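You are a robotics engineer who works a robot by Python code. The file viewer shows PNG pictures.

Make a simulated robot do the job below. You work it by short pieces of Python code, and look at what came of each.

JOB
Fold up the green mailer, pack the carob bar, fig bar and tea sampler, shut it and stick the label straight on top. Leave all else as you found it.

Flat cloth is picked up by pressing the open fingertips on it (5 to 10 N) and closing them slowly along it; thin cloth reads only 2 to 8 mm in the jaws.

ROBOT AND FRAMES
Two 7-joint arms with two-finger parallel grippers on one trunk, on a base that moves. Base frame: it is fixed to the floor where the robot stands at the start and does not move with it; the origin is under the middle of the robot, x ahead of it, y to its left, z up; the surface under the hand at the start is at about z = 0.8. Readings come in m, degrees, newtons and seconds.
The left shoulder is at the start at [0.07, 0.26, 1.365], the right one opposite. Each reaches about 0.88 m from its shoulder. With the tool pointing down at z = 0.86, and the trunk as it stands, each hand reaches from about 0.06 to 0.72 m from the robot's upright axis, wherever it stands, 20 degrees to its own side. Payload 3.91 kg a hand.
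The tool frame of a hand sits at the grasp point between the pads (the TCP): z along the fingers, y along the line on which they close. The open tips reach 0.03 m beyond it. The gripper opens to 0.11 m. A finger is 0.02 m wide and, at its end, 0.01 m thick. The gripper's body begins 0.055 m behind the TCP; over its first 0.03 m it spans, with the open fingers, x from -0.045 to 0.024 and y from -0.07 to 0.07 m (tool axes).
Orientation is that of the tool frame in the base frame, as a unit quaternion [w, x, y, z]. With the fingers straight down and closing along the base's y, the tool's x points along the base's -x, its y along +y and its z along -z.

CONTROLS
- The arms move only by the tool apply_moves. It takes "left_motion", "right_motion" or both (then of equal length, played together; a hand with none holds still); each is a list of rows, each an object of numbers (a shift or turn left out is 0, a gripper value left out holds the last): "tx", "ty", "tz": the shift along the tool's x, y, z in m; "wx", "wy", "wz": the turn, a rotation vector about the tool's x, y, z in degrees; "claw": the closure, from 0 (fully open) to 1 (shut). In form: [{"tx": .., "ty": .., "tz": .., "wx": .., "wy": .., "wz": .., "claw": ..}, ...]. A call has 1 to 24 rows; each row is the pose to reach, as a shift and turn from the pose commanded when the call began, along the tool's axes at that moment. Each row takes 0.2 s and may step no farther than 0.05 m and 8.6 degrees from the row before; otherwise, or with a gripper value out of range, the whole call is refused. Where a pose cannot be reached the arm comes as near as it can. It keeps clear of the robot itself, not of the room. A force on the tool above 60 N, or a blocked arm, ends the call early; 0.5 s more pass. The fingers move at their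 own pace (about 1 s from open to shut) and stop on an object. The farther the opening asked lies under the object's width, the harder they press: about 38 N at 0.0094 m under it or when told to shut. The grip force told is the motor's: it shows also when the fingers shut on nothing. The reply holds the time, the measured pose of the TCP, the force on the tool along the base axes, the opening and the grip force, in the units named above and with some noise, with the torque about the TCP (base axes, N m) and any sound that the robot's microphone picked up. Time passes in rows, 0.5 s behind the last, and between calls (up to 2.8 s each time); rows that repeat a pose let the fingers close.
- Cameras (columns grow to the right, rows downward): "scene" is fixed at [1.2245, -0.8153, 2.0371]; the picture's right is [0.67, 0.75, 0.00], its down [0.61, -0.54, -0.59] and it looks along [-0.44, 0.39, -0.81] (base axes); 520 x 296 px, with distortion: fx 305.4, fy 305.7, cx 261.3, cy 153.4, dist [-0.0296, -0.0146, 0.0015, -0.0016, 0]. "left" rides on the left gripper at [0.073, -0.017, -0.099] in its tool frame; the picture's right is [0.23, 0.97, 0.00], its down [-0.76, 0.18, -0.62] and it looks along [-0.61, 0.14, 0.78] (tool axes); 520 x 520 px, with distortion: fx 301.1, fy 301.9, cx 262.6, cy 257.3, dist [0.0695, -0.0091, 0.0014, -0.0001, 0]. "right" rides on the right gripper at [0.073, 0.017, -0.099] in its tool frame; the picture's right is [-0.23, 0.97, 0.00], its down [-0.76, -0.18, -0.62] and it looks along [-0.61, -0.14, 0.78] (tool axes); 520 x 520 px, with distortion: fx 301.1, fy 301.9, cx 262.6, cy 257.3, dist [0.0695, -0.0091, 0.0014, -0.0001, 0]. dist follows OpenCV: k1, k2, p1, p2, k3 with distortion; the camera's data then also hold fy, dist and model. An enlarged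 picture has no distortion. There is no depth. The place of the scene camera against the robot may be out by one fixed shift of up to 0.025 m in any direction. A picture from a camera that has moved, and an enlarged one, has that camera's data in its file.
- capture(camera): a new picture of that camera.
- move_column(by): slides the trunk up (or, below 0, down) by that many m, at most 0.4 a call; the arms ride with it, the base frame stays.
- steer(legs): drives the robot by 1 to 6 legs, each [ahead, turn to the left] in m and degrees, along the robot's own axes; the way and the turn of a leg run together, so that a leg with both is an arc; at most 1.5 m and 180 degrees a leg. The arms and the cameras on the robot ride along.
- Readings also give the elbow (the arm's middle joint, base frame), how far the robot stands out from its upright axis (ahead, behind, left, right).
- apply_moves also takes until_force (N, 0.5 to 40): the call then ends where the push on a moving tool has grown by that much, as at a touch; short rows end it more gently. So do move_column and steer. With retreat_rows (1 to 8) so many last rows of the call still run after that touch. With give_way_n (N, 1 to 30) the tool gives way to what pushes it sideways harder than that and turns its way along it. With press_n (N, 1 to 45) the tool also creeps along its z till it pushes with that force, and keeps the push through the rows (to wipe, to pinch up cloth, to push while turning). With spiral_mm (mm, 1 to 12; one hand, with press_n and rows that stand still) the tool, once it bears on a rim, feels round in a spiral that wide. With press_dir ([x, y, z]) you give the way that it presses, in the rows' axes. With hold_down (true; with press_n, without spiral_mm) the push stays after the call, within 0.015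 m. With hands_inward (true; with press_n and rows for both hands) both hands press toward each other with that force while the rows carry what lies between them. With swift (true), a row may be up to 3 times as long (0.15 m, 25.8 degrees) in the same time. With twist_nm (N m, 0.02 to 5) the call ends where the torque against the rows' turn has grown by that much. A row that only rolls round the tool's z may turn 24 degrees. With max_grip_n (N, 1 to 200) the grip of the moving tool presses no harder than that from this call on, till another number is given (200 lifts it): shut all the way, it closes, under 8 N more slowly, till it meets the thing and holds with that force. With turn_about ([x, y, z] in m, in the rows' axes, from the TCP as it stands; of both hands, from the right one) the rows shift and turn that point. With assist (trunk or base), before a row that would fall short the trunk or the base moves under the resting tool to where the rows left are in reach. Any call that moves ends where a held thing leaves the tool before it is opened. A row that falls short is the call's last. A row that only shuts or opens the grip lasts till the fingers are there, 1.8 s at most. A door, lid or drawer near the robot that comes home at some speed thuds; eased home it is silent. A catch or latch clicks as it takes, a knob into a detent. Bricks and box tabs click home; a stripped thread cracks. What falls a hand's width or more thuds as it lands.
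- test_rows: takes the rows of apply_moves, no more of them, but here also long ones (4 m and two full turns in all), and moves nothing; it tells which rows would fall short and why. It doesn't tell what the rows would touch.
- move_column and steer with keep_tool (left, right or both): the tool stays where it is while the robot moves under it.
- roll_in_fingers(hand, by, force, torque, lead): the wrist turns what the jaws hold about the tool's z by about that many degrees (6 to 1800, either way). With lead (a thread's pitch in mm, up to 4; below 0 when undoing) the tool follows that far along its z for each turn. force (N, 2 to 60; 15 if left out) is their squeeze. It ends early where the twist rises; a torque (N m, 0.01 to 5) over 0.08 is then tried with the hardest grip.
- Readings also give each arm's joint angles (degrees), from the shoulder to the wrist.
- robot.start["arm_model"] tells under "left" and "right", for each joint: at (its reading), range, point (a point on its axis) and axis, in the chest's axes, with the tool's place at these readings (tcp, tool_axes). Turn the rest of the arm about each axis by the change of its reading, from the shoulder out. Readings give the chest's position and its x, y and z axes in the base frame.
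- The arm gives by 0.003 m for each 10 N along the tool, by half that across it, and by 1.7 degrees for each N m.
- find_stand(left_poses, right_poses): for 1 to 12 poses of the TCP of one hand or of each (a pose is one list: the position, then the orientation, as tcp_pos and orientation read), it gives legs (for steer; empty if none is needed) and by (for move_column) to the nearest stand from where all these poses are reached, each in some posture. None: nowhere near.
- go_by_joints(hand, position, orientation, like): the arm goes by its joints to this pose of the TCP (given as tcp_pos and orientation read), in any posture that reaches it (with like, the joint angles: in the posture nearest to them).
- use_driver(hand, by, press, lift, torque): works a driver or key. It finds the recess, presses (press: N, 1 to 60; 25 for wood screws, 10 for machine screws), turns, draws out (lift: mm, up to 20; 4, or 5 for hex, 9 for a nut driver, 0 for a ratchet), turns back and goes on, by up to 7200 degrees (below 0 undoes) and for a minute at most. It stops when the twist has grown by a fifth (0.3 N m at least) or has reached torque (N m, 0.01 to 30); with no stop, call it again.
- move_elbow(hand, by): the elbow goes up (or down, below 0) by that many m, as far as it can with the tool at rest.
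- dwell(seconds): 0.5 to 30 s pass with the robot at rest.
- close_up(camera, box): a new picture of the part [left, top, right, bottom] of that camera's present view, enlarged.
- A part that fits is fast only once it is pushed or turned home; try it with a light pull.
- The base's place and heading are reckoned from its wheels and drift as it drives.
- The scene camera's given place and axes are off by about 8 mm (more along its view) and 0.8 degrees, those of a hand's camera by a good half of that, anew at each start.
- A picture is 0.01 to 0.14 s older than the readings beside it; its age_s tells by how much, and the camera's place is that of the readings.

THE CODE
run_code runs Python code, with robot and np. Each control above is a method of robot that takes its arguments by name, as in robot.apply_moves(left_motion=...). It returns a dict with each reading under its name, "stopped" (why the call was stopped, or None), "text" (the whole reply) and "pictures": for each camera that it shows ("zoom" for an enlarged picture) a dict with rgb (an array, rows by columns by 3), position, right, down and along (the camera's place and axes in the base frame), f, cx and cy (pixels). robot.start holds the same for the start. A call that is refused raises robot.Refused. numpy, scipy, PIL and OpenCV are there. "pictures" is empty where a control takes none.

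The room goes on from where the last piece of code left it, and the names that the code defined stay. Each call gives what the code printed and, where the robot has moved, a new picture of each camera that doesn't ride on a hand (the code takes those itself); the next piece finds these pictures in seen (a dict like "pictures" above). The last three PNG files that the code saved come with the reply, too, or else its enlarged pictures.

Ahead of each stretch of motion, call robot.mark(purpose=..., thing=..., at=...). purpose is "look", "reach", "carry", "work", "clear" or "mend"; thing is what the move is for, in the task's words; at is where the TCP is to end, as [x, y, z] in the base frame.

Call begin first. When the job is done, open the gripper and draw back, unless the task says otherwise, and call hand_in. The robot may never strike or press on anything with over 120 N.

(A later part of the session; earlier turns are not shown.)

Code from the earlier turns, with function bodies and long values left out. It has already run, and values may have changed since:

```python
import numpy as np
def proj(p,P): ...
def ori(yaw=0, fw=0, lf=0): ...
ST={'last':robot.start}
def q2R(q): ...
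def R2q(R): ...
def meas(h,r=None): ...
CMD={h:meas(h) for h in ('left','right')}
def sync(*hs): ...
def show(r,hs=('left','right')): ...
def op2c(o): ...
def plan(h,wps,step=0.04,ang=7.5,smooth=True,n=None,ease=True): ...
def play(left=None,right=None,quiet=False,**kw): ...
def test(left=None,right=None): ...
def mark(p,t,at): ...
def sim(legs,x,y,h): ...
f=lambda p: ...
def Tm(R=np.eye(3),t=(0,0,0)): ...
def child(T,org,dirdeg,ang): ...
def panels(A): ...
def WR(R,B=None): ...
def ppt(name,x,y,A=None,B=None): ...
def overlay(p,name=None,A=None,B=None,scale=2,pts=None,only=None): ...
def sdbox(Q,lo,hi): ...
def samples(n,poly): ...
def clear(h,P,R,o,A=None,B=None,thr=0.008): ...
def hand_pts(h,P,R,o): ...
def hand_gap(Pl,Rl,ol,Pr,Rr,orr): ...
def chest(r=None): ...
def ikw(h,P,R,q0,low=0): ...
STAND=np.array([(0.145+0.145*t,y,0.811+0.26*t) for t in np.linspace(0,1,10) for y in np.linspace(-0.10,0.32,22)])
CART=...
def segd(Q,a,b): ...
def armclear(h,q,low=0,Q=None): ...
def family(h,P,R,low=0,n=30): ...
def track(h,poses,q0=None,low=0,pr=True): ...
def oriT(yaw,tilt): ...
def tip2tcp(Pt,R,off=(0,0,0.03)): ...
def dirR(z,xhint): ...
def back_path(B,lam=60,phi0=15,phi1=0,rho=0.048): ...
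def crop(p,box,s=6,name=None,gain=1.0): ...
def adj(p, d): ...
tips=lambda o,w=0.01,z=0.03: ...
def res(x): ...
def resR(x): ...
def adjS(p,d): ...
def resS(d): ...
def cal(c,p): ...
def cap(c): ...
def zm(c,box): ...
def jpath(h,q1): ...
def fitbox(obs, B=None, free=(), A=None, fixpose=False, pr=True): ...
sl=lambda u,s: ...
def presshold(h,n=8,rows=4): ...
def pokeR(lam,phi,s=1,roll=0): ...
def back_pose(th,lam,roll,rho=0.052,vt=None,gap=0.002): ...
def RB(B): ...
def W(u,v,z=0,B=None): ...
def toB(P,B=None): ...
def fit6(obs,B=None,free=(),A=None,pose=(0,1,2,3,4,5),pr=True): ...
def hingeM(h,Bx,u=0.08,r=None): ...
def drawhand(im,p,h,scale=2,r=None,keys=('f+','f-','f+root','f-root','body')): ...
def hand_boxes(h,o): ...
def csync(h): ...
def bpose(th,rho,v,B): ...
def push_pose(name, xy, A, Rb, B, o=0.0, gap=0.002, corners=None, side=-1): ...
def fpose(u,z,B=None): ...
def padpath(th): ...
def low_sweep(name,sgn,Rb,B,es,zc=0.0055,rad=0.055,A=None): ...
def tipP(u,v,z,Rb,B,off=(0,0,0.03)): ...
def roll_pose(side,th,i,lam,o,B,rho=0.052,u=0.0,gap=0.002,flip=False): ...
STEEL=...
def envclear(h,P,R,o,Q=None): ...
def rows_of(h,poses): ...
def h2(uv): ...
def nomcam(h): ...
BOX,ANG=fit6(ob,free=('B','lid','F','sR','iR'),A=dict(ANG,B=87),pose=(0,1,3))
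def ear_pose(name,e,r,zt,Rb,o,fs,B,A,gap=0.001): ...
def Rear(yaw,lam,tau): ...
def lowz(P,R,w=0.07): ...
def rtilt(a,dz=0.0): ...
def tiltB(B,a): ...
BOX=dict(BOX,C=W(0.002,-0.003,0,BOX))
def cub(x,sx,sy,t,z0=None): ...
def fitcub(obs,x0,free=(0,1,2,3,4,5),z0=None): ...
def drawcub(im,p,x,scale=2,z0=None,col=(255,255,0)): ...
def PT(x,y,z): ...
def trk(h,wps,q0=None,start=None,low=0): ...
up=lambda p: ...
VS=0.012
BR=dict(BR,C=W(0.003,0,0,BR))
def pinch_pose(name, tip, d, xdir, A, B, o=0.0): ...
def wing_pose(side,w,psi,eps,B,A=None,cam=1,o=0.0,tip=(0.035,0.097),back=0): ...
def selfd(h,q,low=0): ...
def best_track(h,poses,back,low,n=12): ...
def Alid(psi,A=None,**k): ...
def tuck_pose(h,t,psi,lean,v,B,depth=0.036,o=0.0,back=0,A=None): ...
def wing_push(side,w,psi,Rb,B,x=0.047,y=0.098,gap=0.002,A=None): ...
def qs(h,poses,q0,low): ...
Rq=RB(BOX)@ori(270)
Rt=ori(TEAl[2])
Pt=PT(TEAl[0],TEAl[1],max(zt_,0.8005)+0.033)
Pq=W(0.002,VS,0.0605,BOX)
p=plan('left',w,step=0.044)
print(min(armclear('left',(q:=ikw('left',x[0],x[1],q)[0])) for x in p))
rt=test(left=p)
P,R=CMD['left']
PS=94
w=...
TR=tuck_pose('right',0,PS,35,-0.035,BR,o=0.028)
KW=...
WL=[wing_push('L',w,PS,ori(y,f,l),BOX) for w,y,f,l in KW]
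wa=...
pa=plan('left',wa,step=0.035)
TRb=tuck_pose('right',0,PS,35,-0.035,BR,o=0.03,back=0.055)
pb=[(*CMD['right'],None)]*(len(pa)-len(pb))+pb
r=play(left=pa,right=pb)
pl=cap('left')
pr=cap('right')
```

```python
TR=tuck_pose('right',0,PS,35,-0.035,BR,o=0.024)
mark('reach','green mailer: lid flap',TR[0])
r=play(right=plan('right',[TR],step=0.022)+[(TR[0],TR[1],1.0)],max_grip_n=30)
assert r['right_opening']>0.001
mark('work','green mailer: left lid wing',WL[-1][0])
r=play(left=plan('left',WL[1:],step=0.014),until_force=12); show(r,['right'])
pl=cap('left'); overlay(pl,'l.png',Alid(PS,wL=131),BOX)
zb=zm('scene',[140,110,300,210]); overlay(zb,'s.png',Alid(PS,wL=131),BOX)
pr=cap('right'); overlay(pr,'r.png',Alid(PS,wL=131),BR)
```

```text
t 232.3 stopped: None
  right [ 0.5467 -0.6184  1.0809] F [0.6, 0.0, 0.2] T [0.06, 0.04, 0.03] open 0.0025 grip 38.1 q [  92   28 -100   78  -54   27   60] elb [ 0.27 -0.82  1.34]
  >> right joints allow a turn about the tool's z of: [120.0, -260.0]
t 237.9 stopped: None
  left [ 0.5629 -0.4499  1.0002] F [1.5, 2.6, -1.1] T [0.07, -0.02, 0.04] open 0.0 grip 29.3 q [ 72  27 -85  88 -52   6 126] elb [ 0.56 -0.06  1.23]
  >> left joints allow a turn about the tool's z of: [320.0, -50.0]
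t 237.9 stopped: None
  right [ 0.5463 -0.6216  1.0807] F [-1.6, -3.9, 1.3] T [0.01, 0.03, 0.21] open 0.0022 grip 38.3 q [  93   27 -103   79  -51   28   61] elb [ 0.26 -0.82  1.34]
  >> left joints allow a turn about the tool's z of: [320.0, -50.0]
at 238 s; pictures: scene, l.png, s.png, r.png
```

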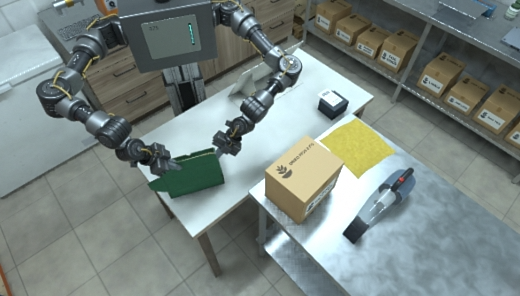

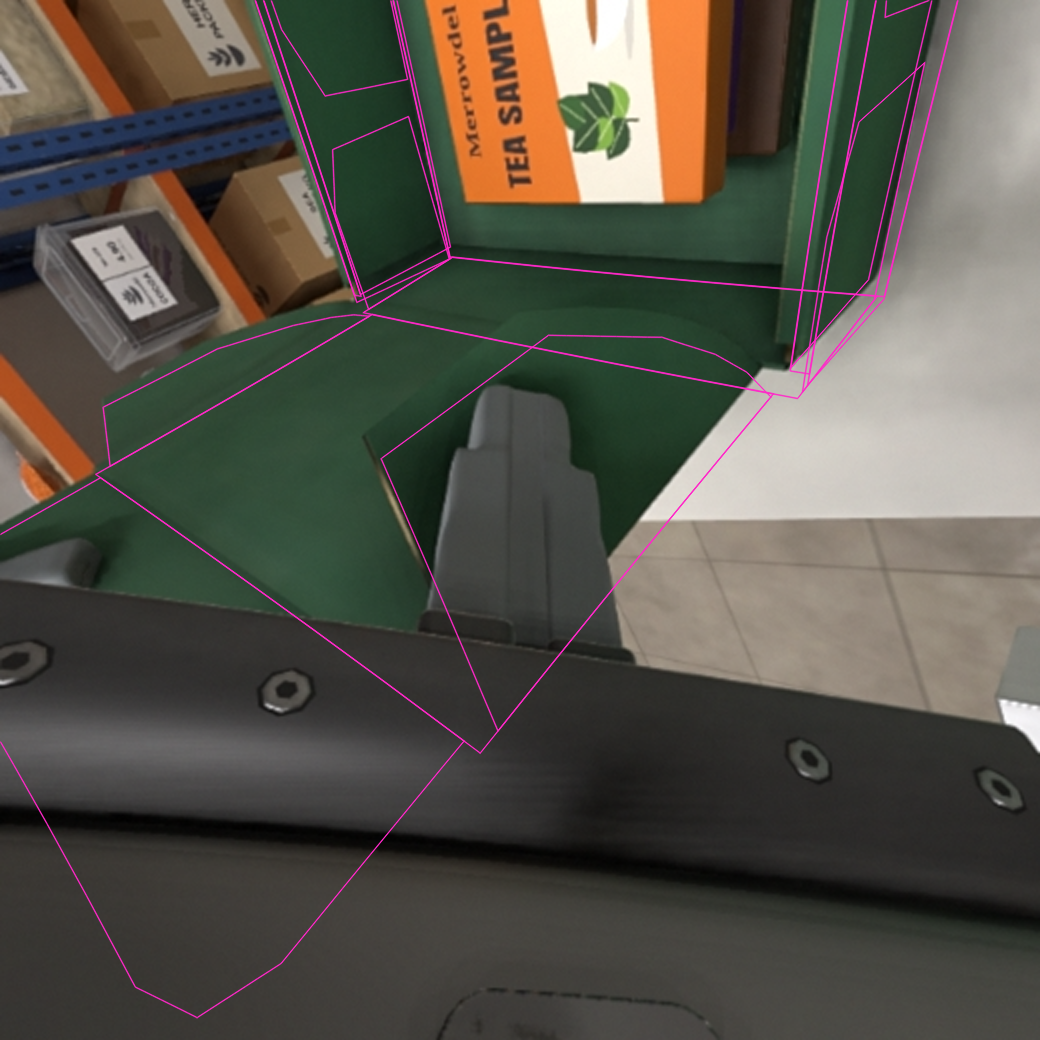

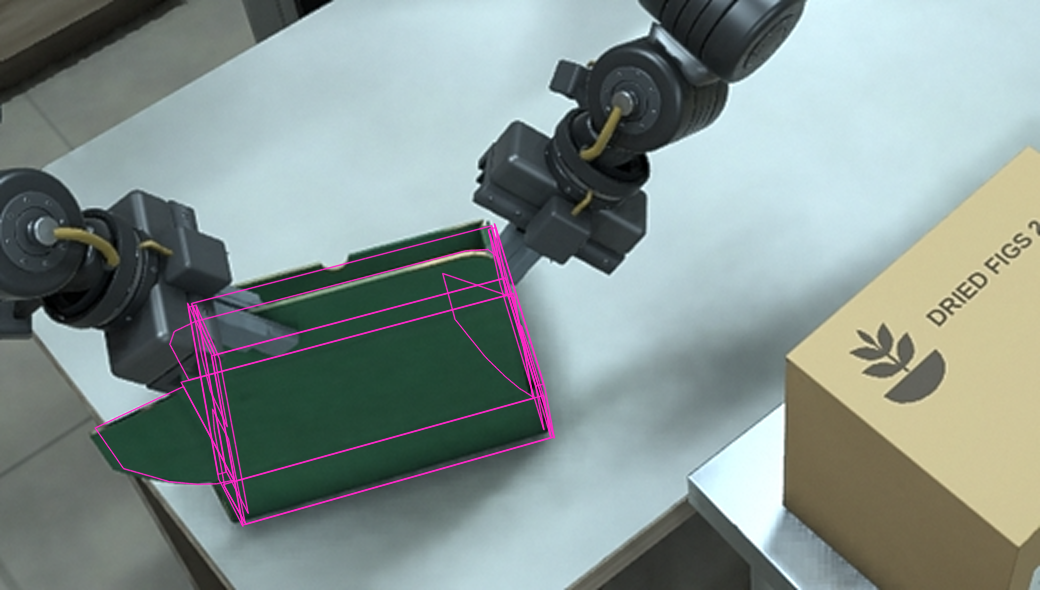

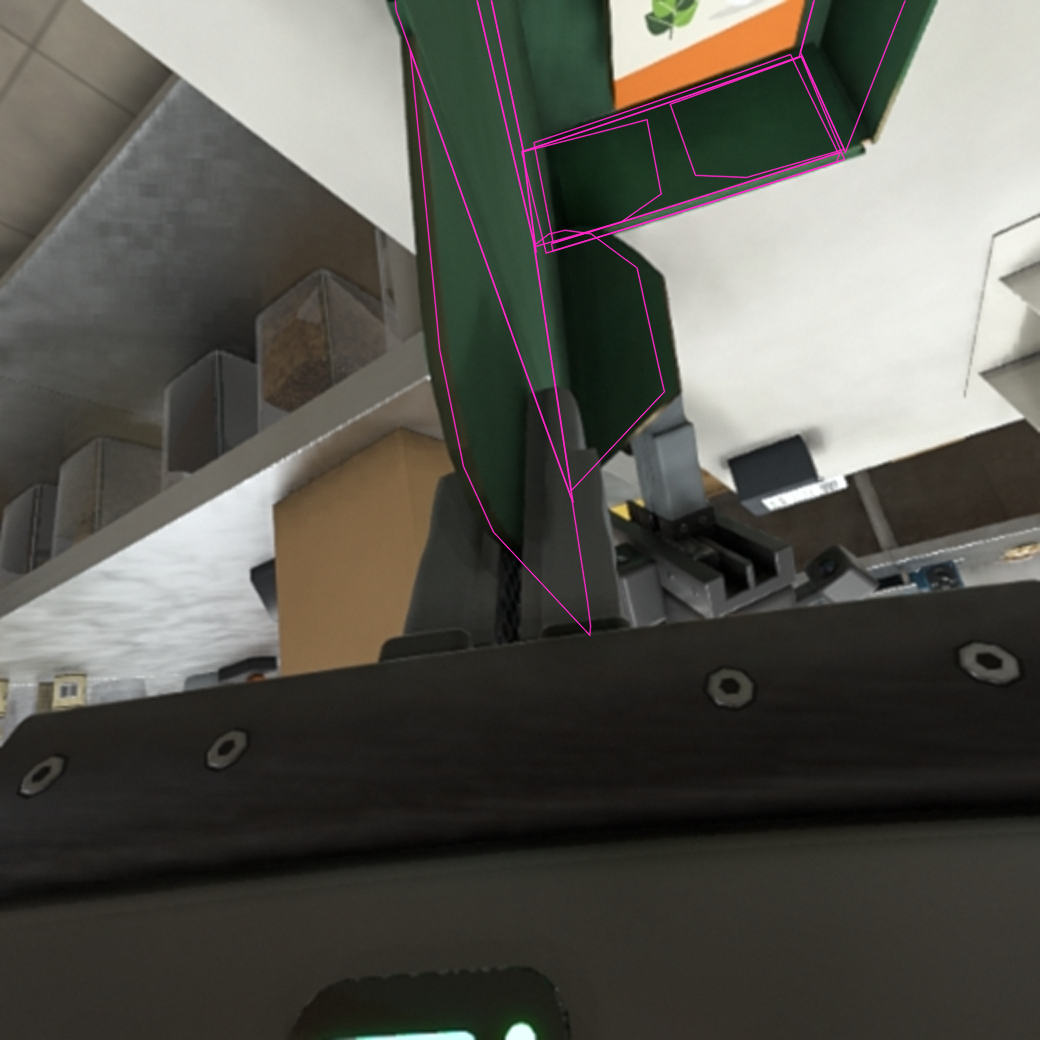

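```python
obs=[(pl,'wL',(0.062,-0.062),h2((363,435))),(pl,'lid',(0.002,0.111),h2((763,368))),(pl,'lid',(0.153,-0.111),h2((93,468))),(pl,'base',(0.079,-0.1155),h2((446,246))),
     (zb,'base',(0.08,-0.1215),h2((234,521))),(zb,'base',(0.08,0.1215),h2((545,432))),(zb,'F',(0.072,-0.119),h2((484,221))),(zb,'wR',(0.063,0.125),h2((90,434)))]
print([np.round(proj(p,ppt(n,*xy,A=Alid(PS,wL=131)))[0]*2+.5) for p,n,xy,_ in obs])
B2,A2=fit6(obs,BOX,free=('wL','lid','F'),A=Alid(PS,wL=131),pose=(0,1,3))
overlay(pl,'l.png',A2,B2); overlay(zb,'s.png',A2,B2)
```

```text
[array([548., 335.]), array([770., 397.]), array([ 95., 474.]), array([456., 255.]), array([242., 525.]), array([554., 436.]), array([491., 225.]), array([ 95., 428.])]
box [ 0.461  -0.5437  0.8028] th -22.7 pitch 0.0 roll 0.0 {'wL': 169.8, 'lid': -3.9, 'F': 89.9} res [ 58.6 -12.6 -20.3   1.   -1.3   1.4  -6.4  -3.   -8.3   0.7  -7.6   1.7  -7.4   2.2 -10.8   2.5]
at 238 s; pictures: l.png, s.png
```

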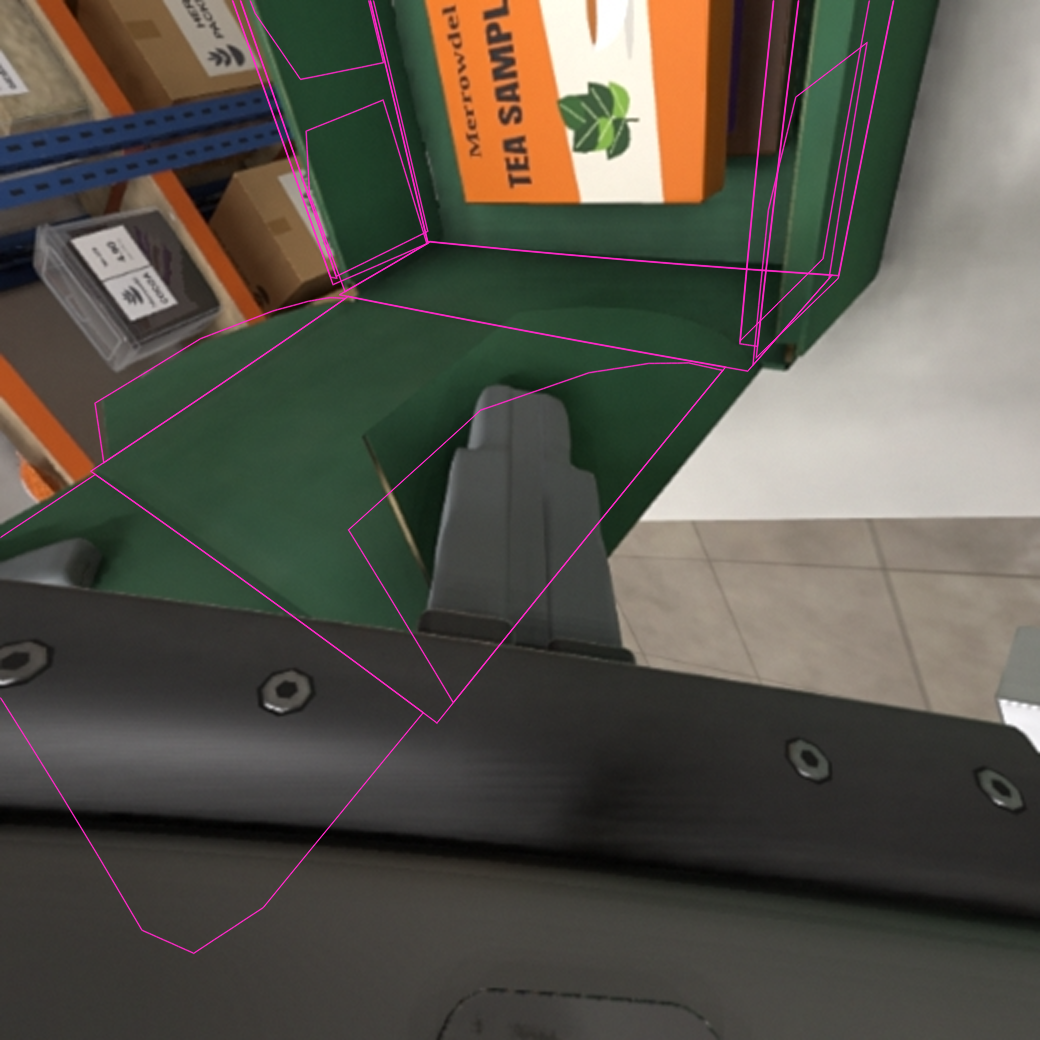

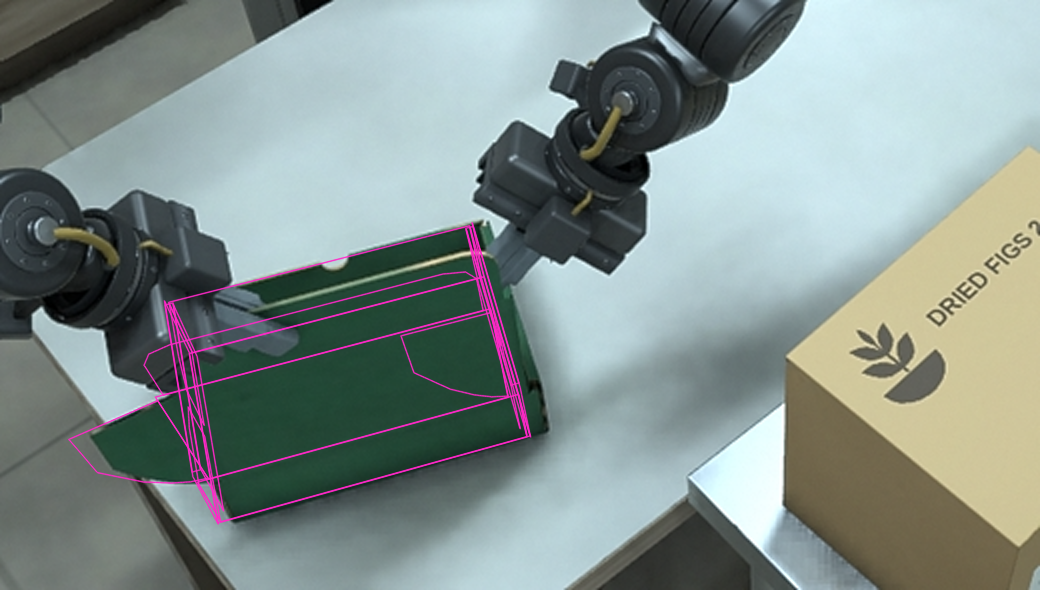

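```python
obs[0]=(pl,'wL',(0.063,-0.125),h2((363,435)))
B2,A2=fit6(obs,BOX,free=('wL','lid','F'),A=Alid(PS,wL=131),pose=(0,1,3))
overlay(pl,'l.png',A2,B2); overlay(zb,'s.png',A2,B2)
dC=B2['C']-BOX['C']; print(dC)
BR2=dict(BR,C=BR['C']+dC,th=B2['th']); overlay(pr,'r.png',A2,BR2)
```

```text
box [ 0.4653 -0.533   0.8028] th -21.6 pitch 0.0 roll 0.0 {'wL': 126.5, 'lid': -1.1, 'F': 91.7} res [-0.  -0.  -1.   0.9 -0.   1.4  1.4 -0.4  0.7 -0.5  0.1 -2.  -1.4  0.4 -0.6 -2.3]
[-0.0089 -0.0023  0.    ]
at 238 s; pictures: l.png, s.png, r.png
```

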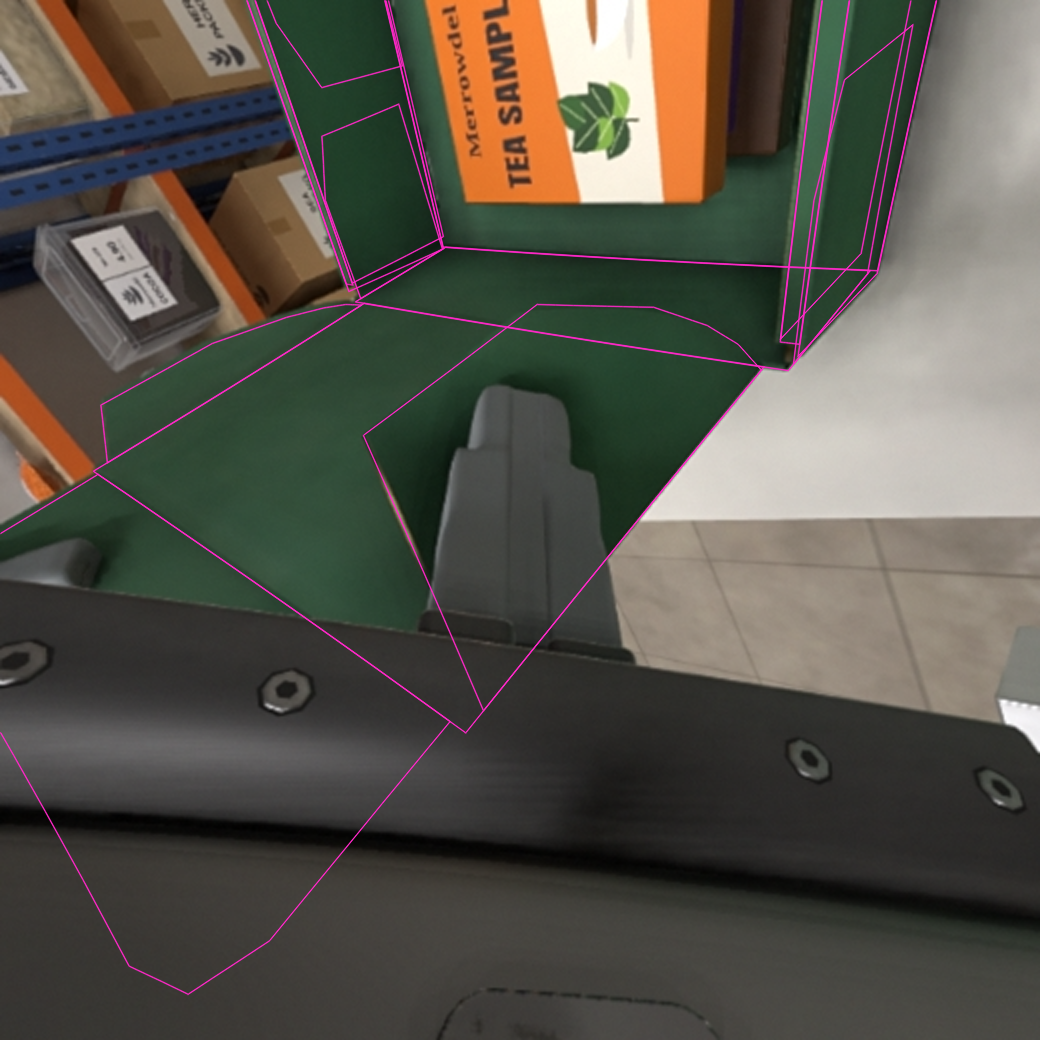

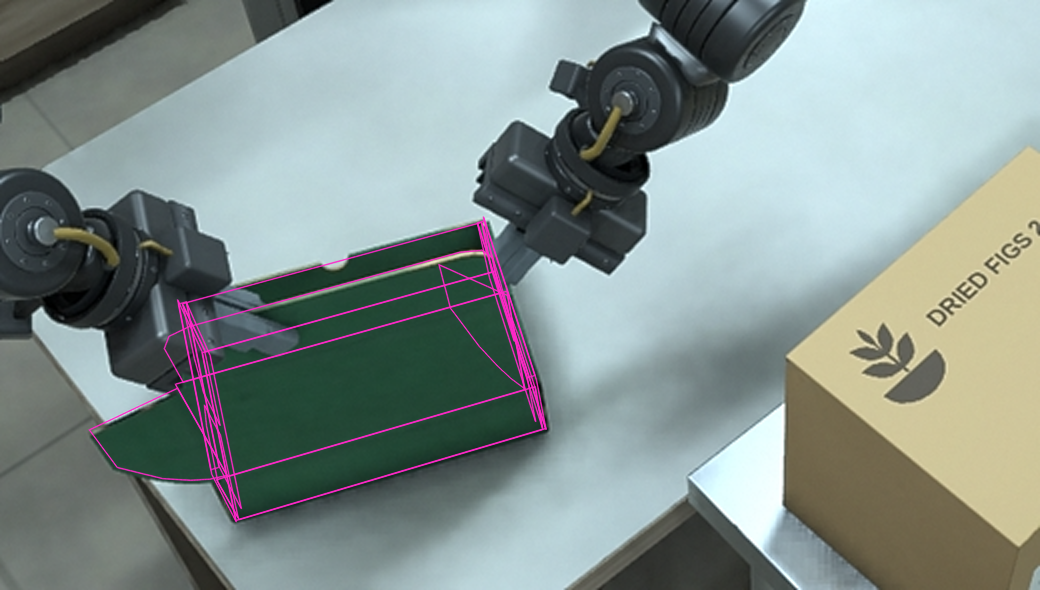

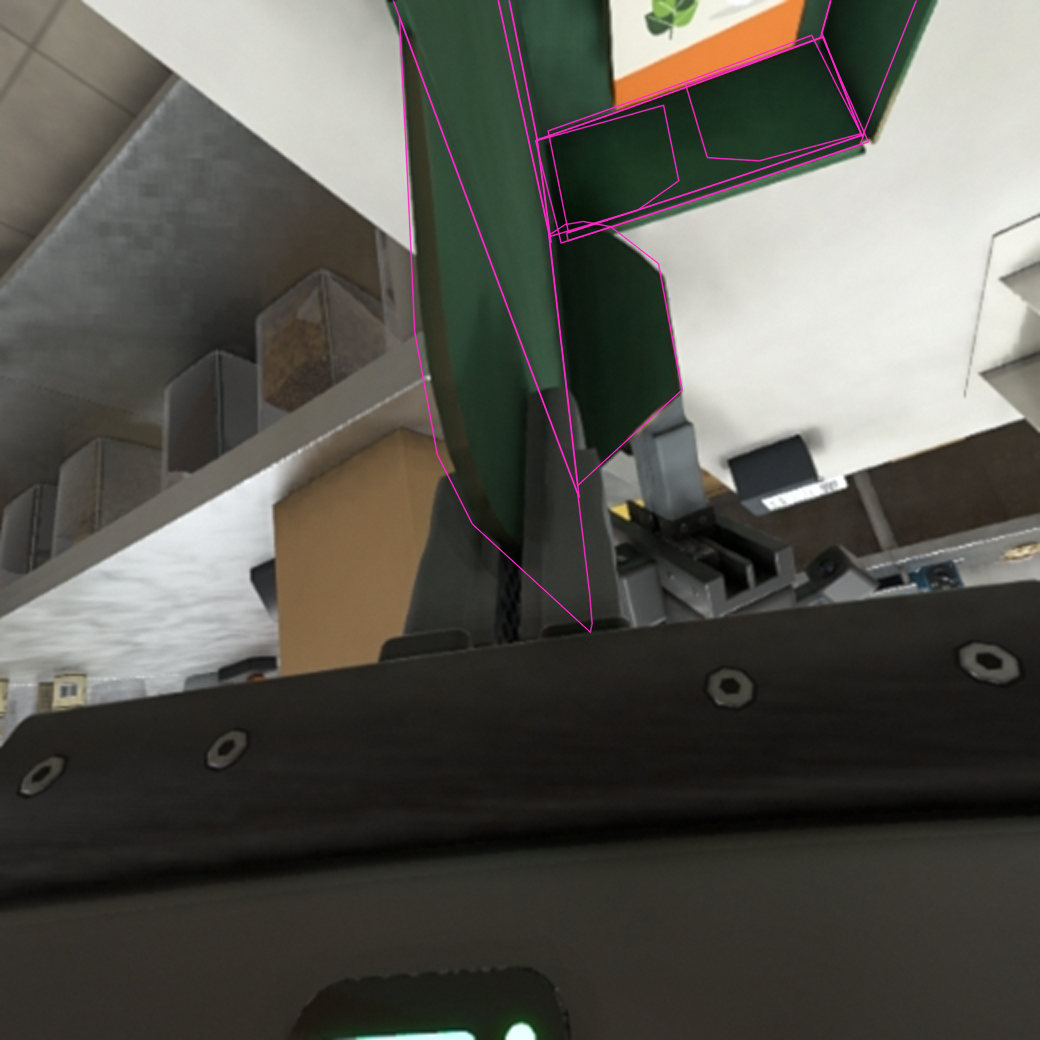

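```python
BOX=B2; BR=dict(BR2,C=BR2['C']+RB(BR2)@np.array([-0.001,0.004,0])); PS=180-85-A2['lid']; ANG['lid']=A2['lid']; print(PS)
cur=wing_push('L',126.5,PS,ori(-22,0,-40),BOX); off=CMD['left'][0]-cur[0]; print(RB(BOX).T@off)
e=wing_push('L',135.5,PS,ori(-22,0,-40),BOX); e=(e[0]+off,CMD['left'][1],1.0)
mark('work','green mailer: left lid wing',e[0])
r=play(left=[((CMD['left'][0]+e[0])/2,e[1],1.0),e,e])
pl1=cap('left')
wb=[wing_push('L',100,PS,ori(-32,0,-39),BOX,x=0.05),(*tipP(0.042,0.15,0.2,ori(-48,0,-37),BOX),1.0)]
mark('clear','green mailer: left lid wing',wb[-1][0])
r=play(left=plan('left',wb,step=0.022)); show(r,['right'])
overlay(pl1,'l0.png',Alid(PS,wL=134),BOX)
pl=cap('left'); overlay(pl,'l.png',Alid(PS,wL=87),BOX)
pr=cap('right'); overlay(pr,'r.png',Alid(PS,wL=87),BR)
```

```text
96.11968845980236
[ 0.007   0.0011 -0.0015]
t 238.7 stopped: None
  left [ 0.5625 -0.4567  1.0005] F [0.5, 2.9, -0.9] T [0.08, 0.02, -0.01] open 0.0 grip 29.5 q [ 73  26 -85  87 -52   6 125] elb [ 0.56 -0.07  1.23]
  >> left joints allow a turn about the tool's z of: [320.0, -50.0]
t 240.2 stopped: None
  left [ 0.5647 -0.3937  1.0261] F [0.3, -0.7, -0.2] T [0.06, 0.0, 0.0] open 0.0 grip 29.0 q [ 77  35 -87  98 -54   6 104] elb [ 0.57 -0.01  1.26]
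  >> left joints allow a turn about the tool's z of: [290.0, -70.0]
t 240.2 stopped: None
  right [ 0.5455 -0.6199  1.08  ] F [0.3, -0.3, 0.5] T [0.29, -0.08, 0.13] open 0.0022 grip 37.8 q [  93   27 -103   79  -51   28   61] elb [ 0.27 -0.82  1.35]
  >> left joints allow a turn about the tool's z of: [290.0, -70.0]
at 240 s; pictures: scene, l0.png, l.png, r.png
```

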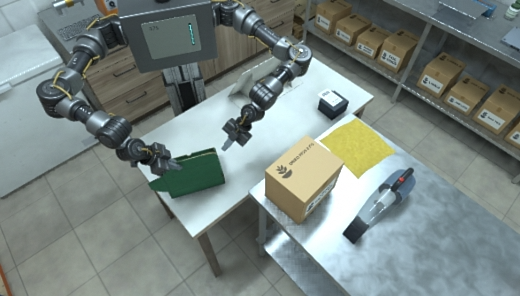

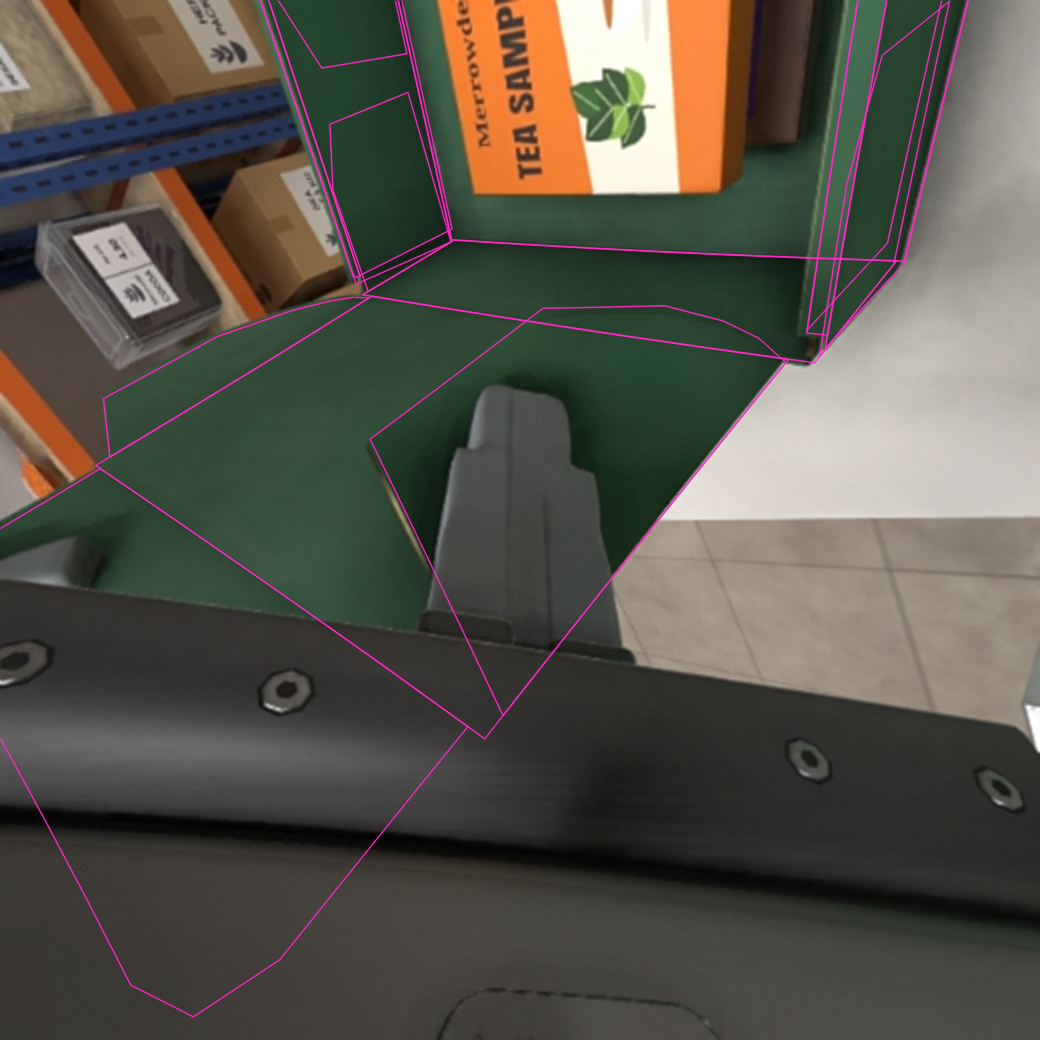

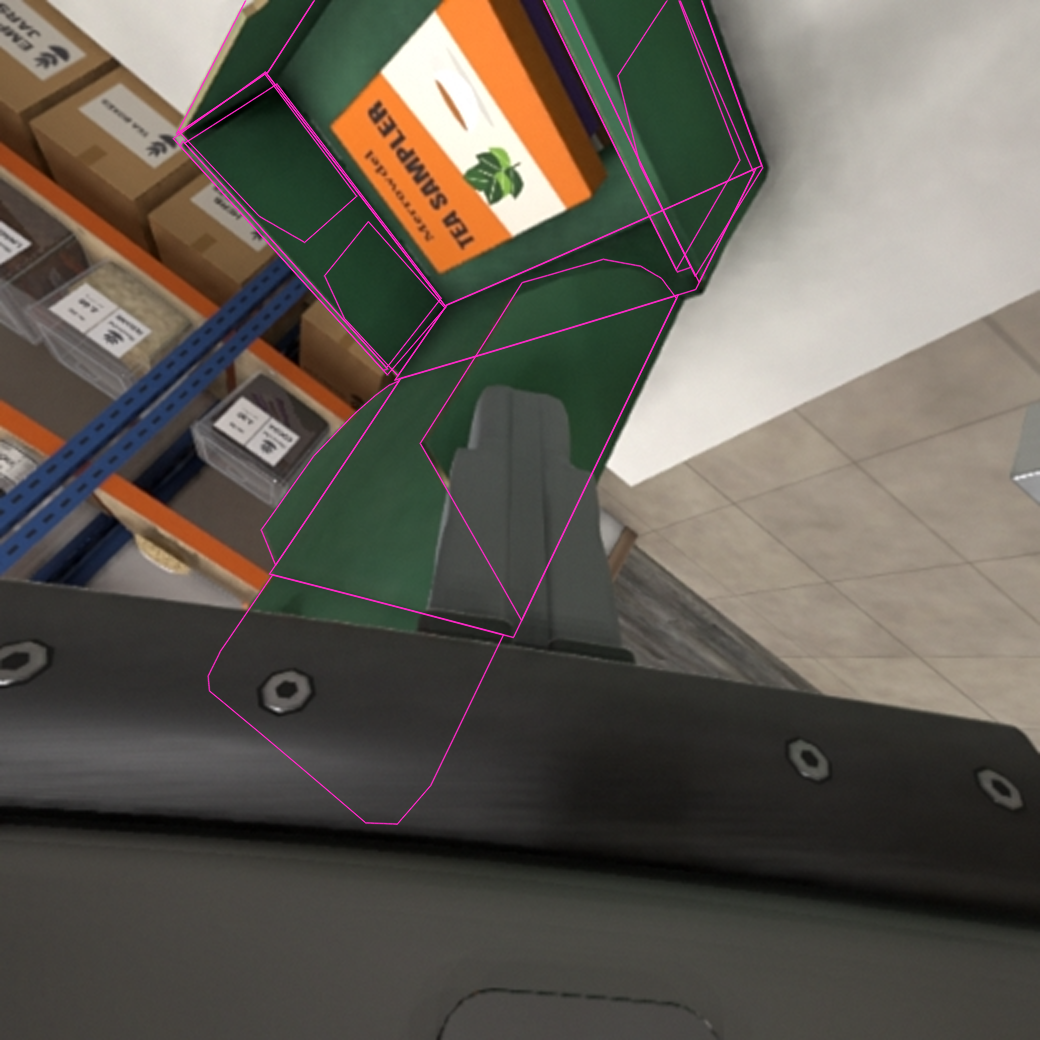

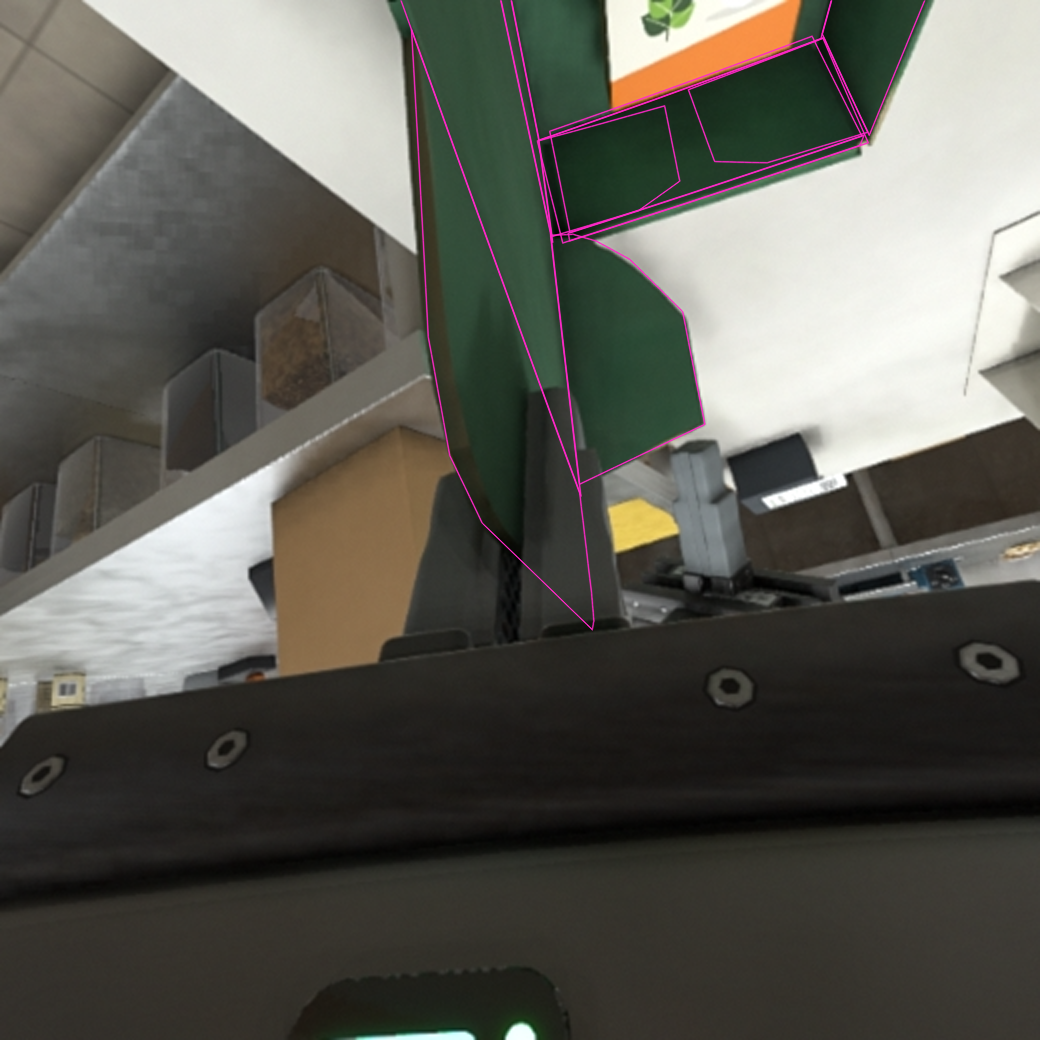

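```python
ANG['wL']=88; PS=95; ANG['lid']=180-85-PS
KWR=[(-16,90,-6,40),(10,86,-5,40),(30,78,-3,40),(50,68,0,40),(70,56,0,40),(90,44,0,40),(110,32,0,40),(122,26,0,40),(131,22,0,40)]
WRr=[wing_push('R',w,PS,ori(y,f,l),BR) for w,y,f,l in KWR]
sync('right'); P,R=CMD['right']
wr=[(P-R[:,2]*0.008,R,op2c(0.024)),(P-R[:,2]*0.058,R,op2c(0.02)),(*tipP(0.128,-0.125,0.29,ori(90,-5,38),BR),1.0),(*tipP(0.128,-0.165,0.215,ori(90,-6,40),BR),1.0),WRr[0]]
pb=plan('right',wr,step=0.028)
TLb=tuck_pose('left',0,PS,30,0.012,BOX,o=0.032,back=0.056)
wl=[(*tipP(0.055,0.14,0.275,ori(-70,0,-33),BOX),op2c(0.015)),(*tipP(0.09,0.085,0.325,ori(-86,-3,-31),BOX),op2c(0.03)),TLb]
pa=plan('left',wl,n=len(pb)+1,step=0.03)
print([c for x in pb for c in clear('right',x[0],x[1],0.11*(1-x[2]),ANG,BR,0.010)])
print([c for x in pa for c in clear('left',x[0],x[1],0.11*(1-x[2]),ANG,BOX,0.012)])
print([round(hand_gap(a[0],a[1],0.03,b[0],b[1],0.03),3) for a,b in zip(pa,pb)])
rt=test(left=pa,right=pb); assert 'every row' in rt['text']
mark('reach','green mailer: right lid wing',WRr[0][0])
r=play(left=pa,right=pb,max_grip_n=200)
pl=cap('left'); overlay(pl,'l.png',ANG,BOX)
pr=cap('right'); overlay(pr,'r.png',ANG,BR)
```

```text
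['f+/tuck 4', 'f+root/tuck 5', 'f+/tuck 9', 'f+root/tuck 9', 'f+/tuck 9', 'f+/tuck 7']
[]
[np.float64(0.172), np.float64(0.181), np.float64(0.198), np.float64(0.217), np.float64(0.24), np.float64(0.25), np.float64(0.256), np.float64(0.261), np.float64(0.259), np.float64(0.242), np.float64(0.219)]
TEST 12 rows: every row is in reach
t 243.3 stopped: None
  left [ 0.5873 -0.521   1.1304] F [0.7, 1.0, 0.0] T [0.01, 0.0, 0.0] open 0.0319 grip 0.0 q [ 95  10 -94  69 -63  24  69] elb [ 0.56 -0.18  1.36]
  right [ 0.517  -0.7381  0.9934] F [0.3, -0.1, 0.2] T [-0.02, -0.03, -0.01] open 0.0 grip 29.3 q [  85   31 -111   58  -49   45   38] elb [ 0.24 -0.83  1.29]
  >> left joints allow a turn about the tool's z of: [280.0, -110.0] | right joints allow a turn about the tool's z of: [160.0, -240.0]
at 243 s; pictures: scene, l.png, r.png
```

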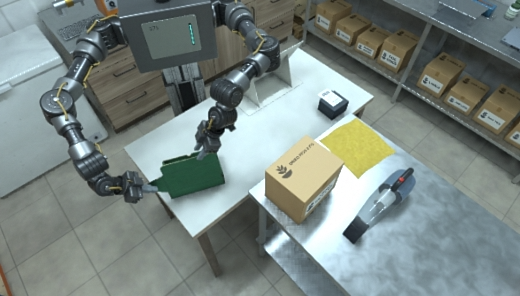

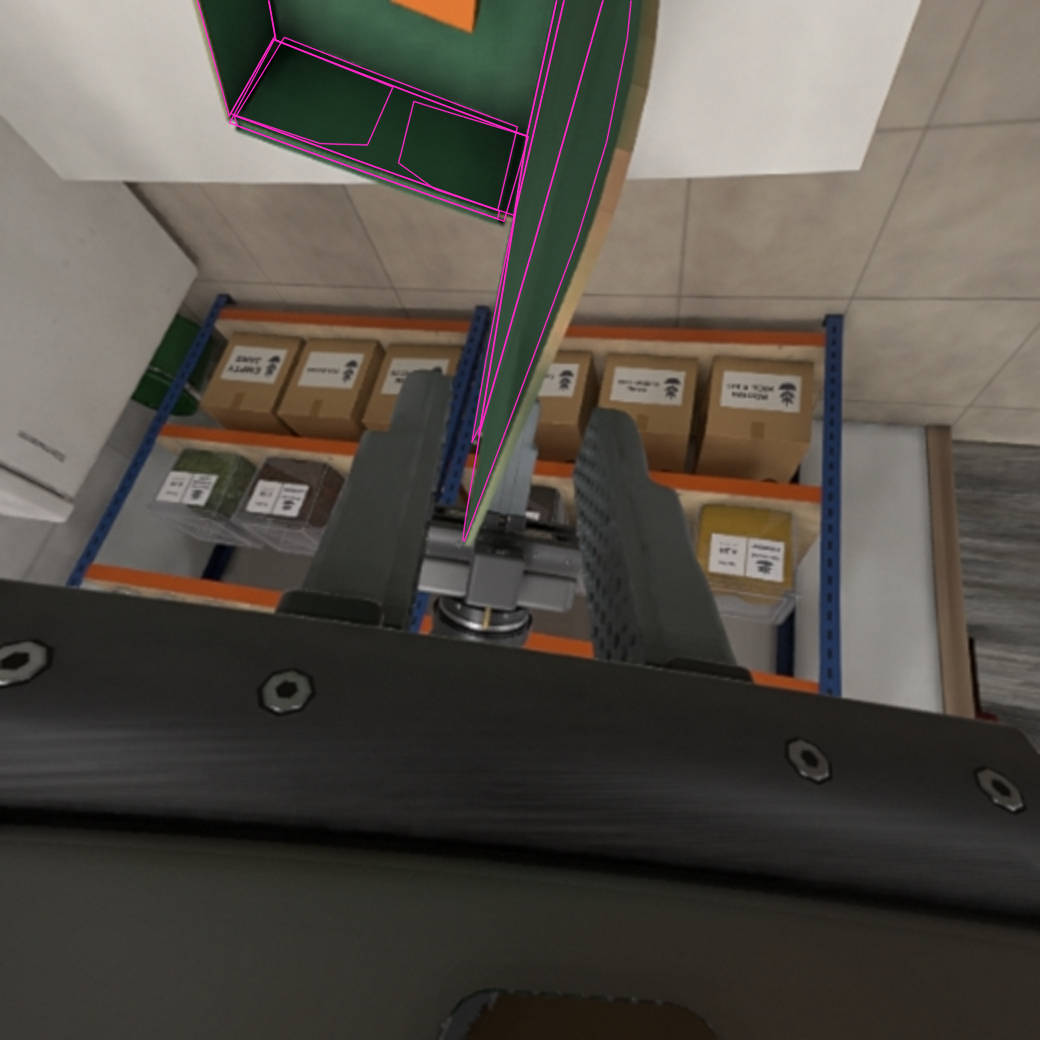

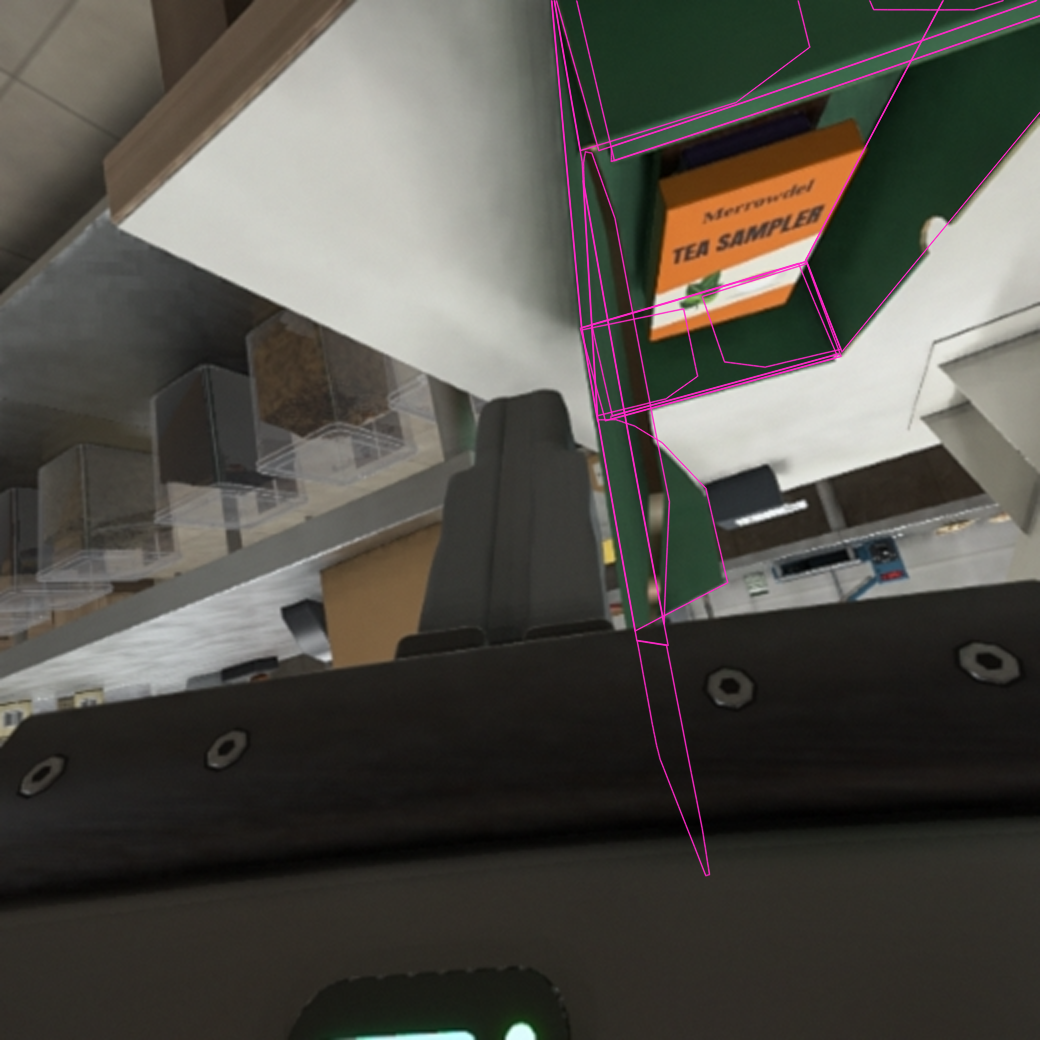

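```python
PS=95.5; ANG['lid']=180-85-PS
TL=tuck_pose('left',0,PS,30,0.012,BOX,o=0.024)
KWR=[(10,86,-5,40),(30,78,-3,40),(50,68,0,40),(70,56,0,40),(90,44,0,40),(110,32,0,40),(125,25,0,40),(138,21,0,40)]
WRr=[wing_push('R',w,PS,ori(y,f,l),BR) for w,y,f,l in KWR]
print(clear('right',WRr[-1][0],WRr[-1][1],0,Alid(PS,wR=138),BR,0.02),hand_gap(TL[0],TL[1],0,WRr[-1][0],WRr[-1][1],0))
mark('reach','green mailer: lid flap',TL[0])
r=play(left=plan('left',[TL],step=0.022)+[(TL[0],TL[1],1.0)],max_grip_n=200)
assert r['left_opening']>0.001
mark('work','green mailer: right lid wing',WRr[-1][0])
r=play(right=plan('right',WRr,step=0.014),until_force=12); show(r,['left'])
pr=cap('right'); overlay(pr,'r.png',Alid(PS,wR=134),BR)
zb=zm('scene',[140,110,300,210]); overlay(zb,'s.png',Alid(PS,wR=134),BOX)
pl=cap('left'); overlay(pl,'l.png',Alid(PS,wR=134),BOX)
```

```text
['f+/wR 2', 'f+root/wR 14', 'f-/wR 4', 'f-root/wR 17', 'bump/tuck 18'] 0.10386328331174946
t 245.0 stopped: None
  left [ 0.5755 -0.5479  1.0835] F [0.5, 0.8, -0.2] T [-0.2, 0.07, -0.02] open 0.0024 grip 37.8 q [ 92   6 -98  66 -58  23  69] elb [ 0.55 -0.2   1.34]
  >> left joints allow a turn about the tool's z of: [280.0, -120.0]
t 250.9 stopped: None
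  right [ 0.4779 -0.649   0.9978] F [-2.0, -2.1, 1.4] T [0.02, 0.04, -0.01] open 0.0 grip 29.9 q [ 73  40 -86  89 -54  16 116] elb [ 0.18 -0.86  1.24]
  >> right joints allow a turn about the tool's z of: [60.0, -310.0]
t 250.9 stopped: None
  left [ 0.5754 -0.5456  1.0823] F [0.5, 3.4, -0.7] T [0.05, 0.05, -0.24] open 0.0022 grip 38.1 q [ 92   6 -98  65 -58  23  68] elb [ 0.55 -0.2   1.34]
  >> right joints allow a turn about the tool's z of: [60.0, -310.0]
at 251 s; pictures: scene, r.png, s.png, l.png
```

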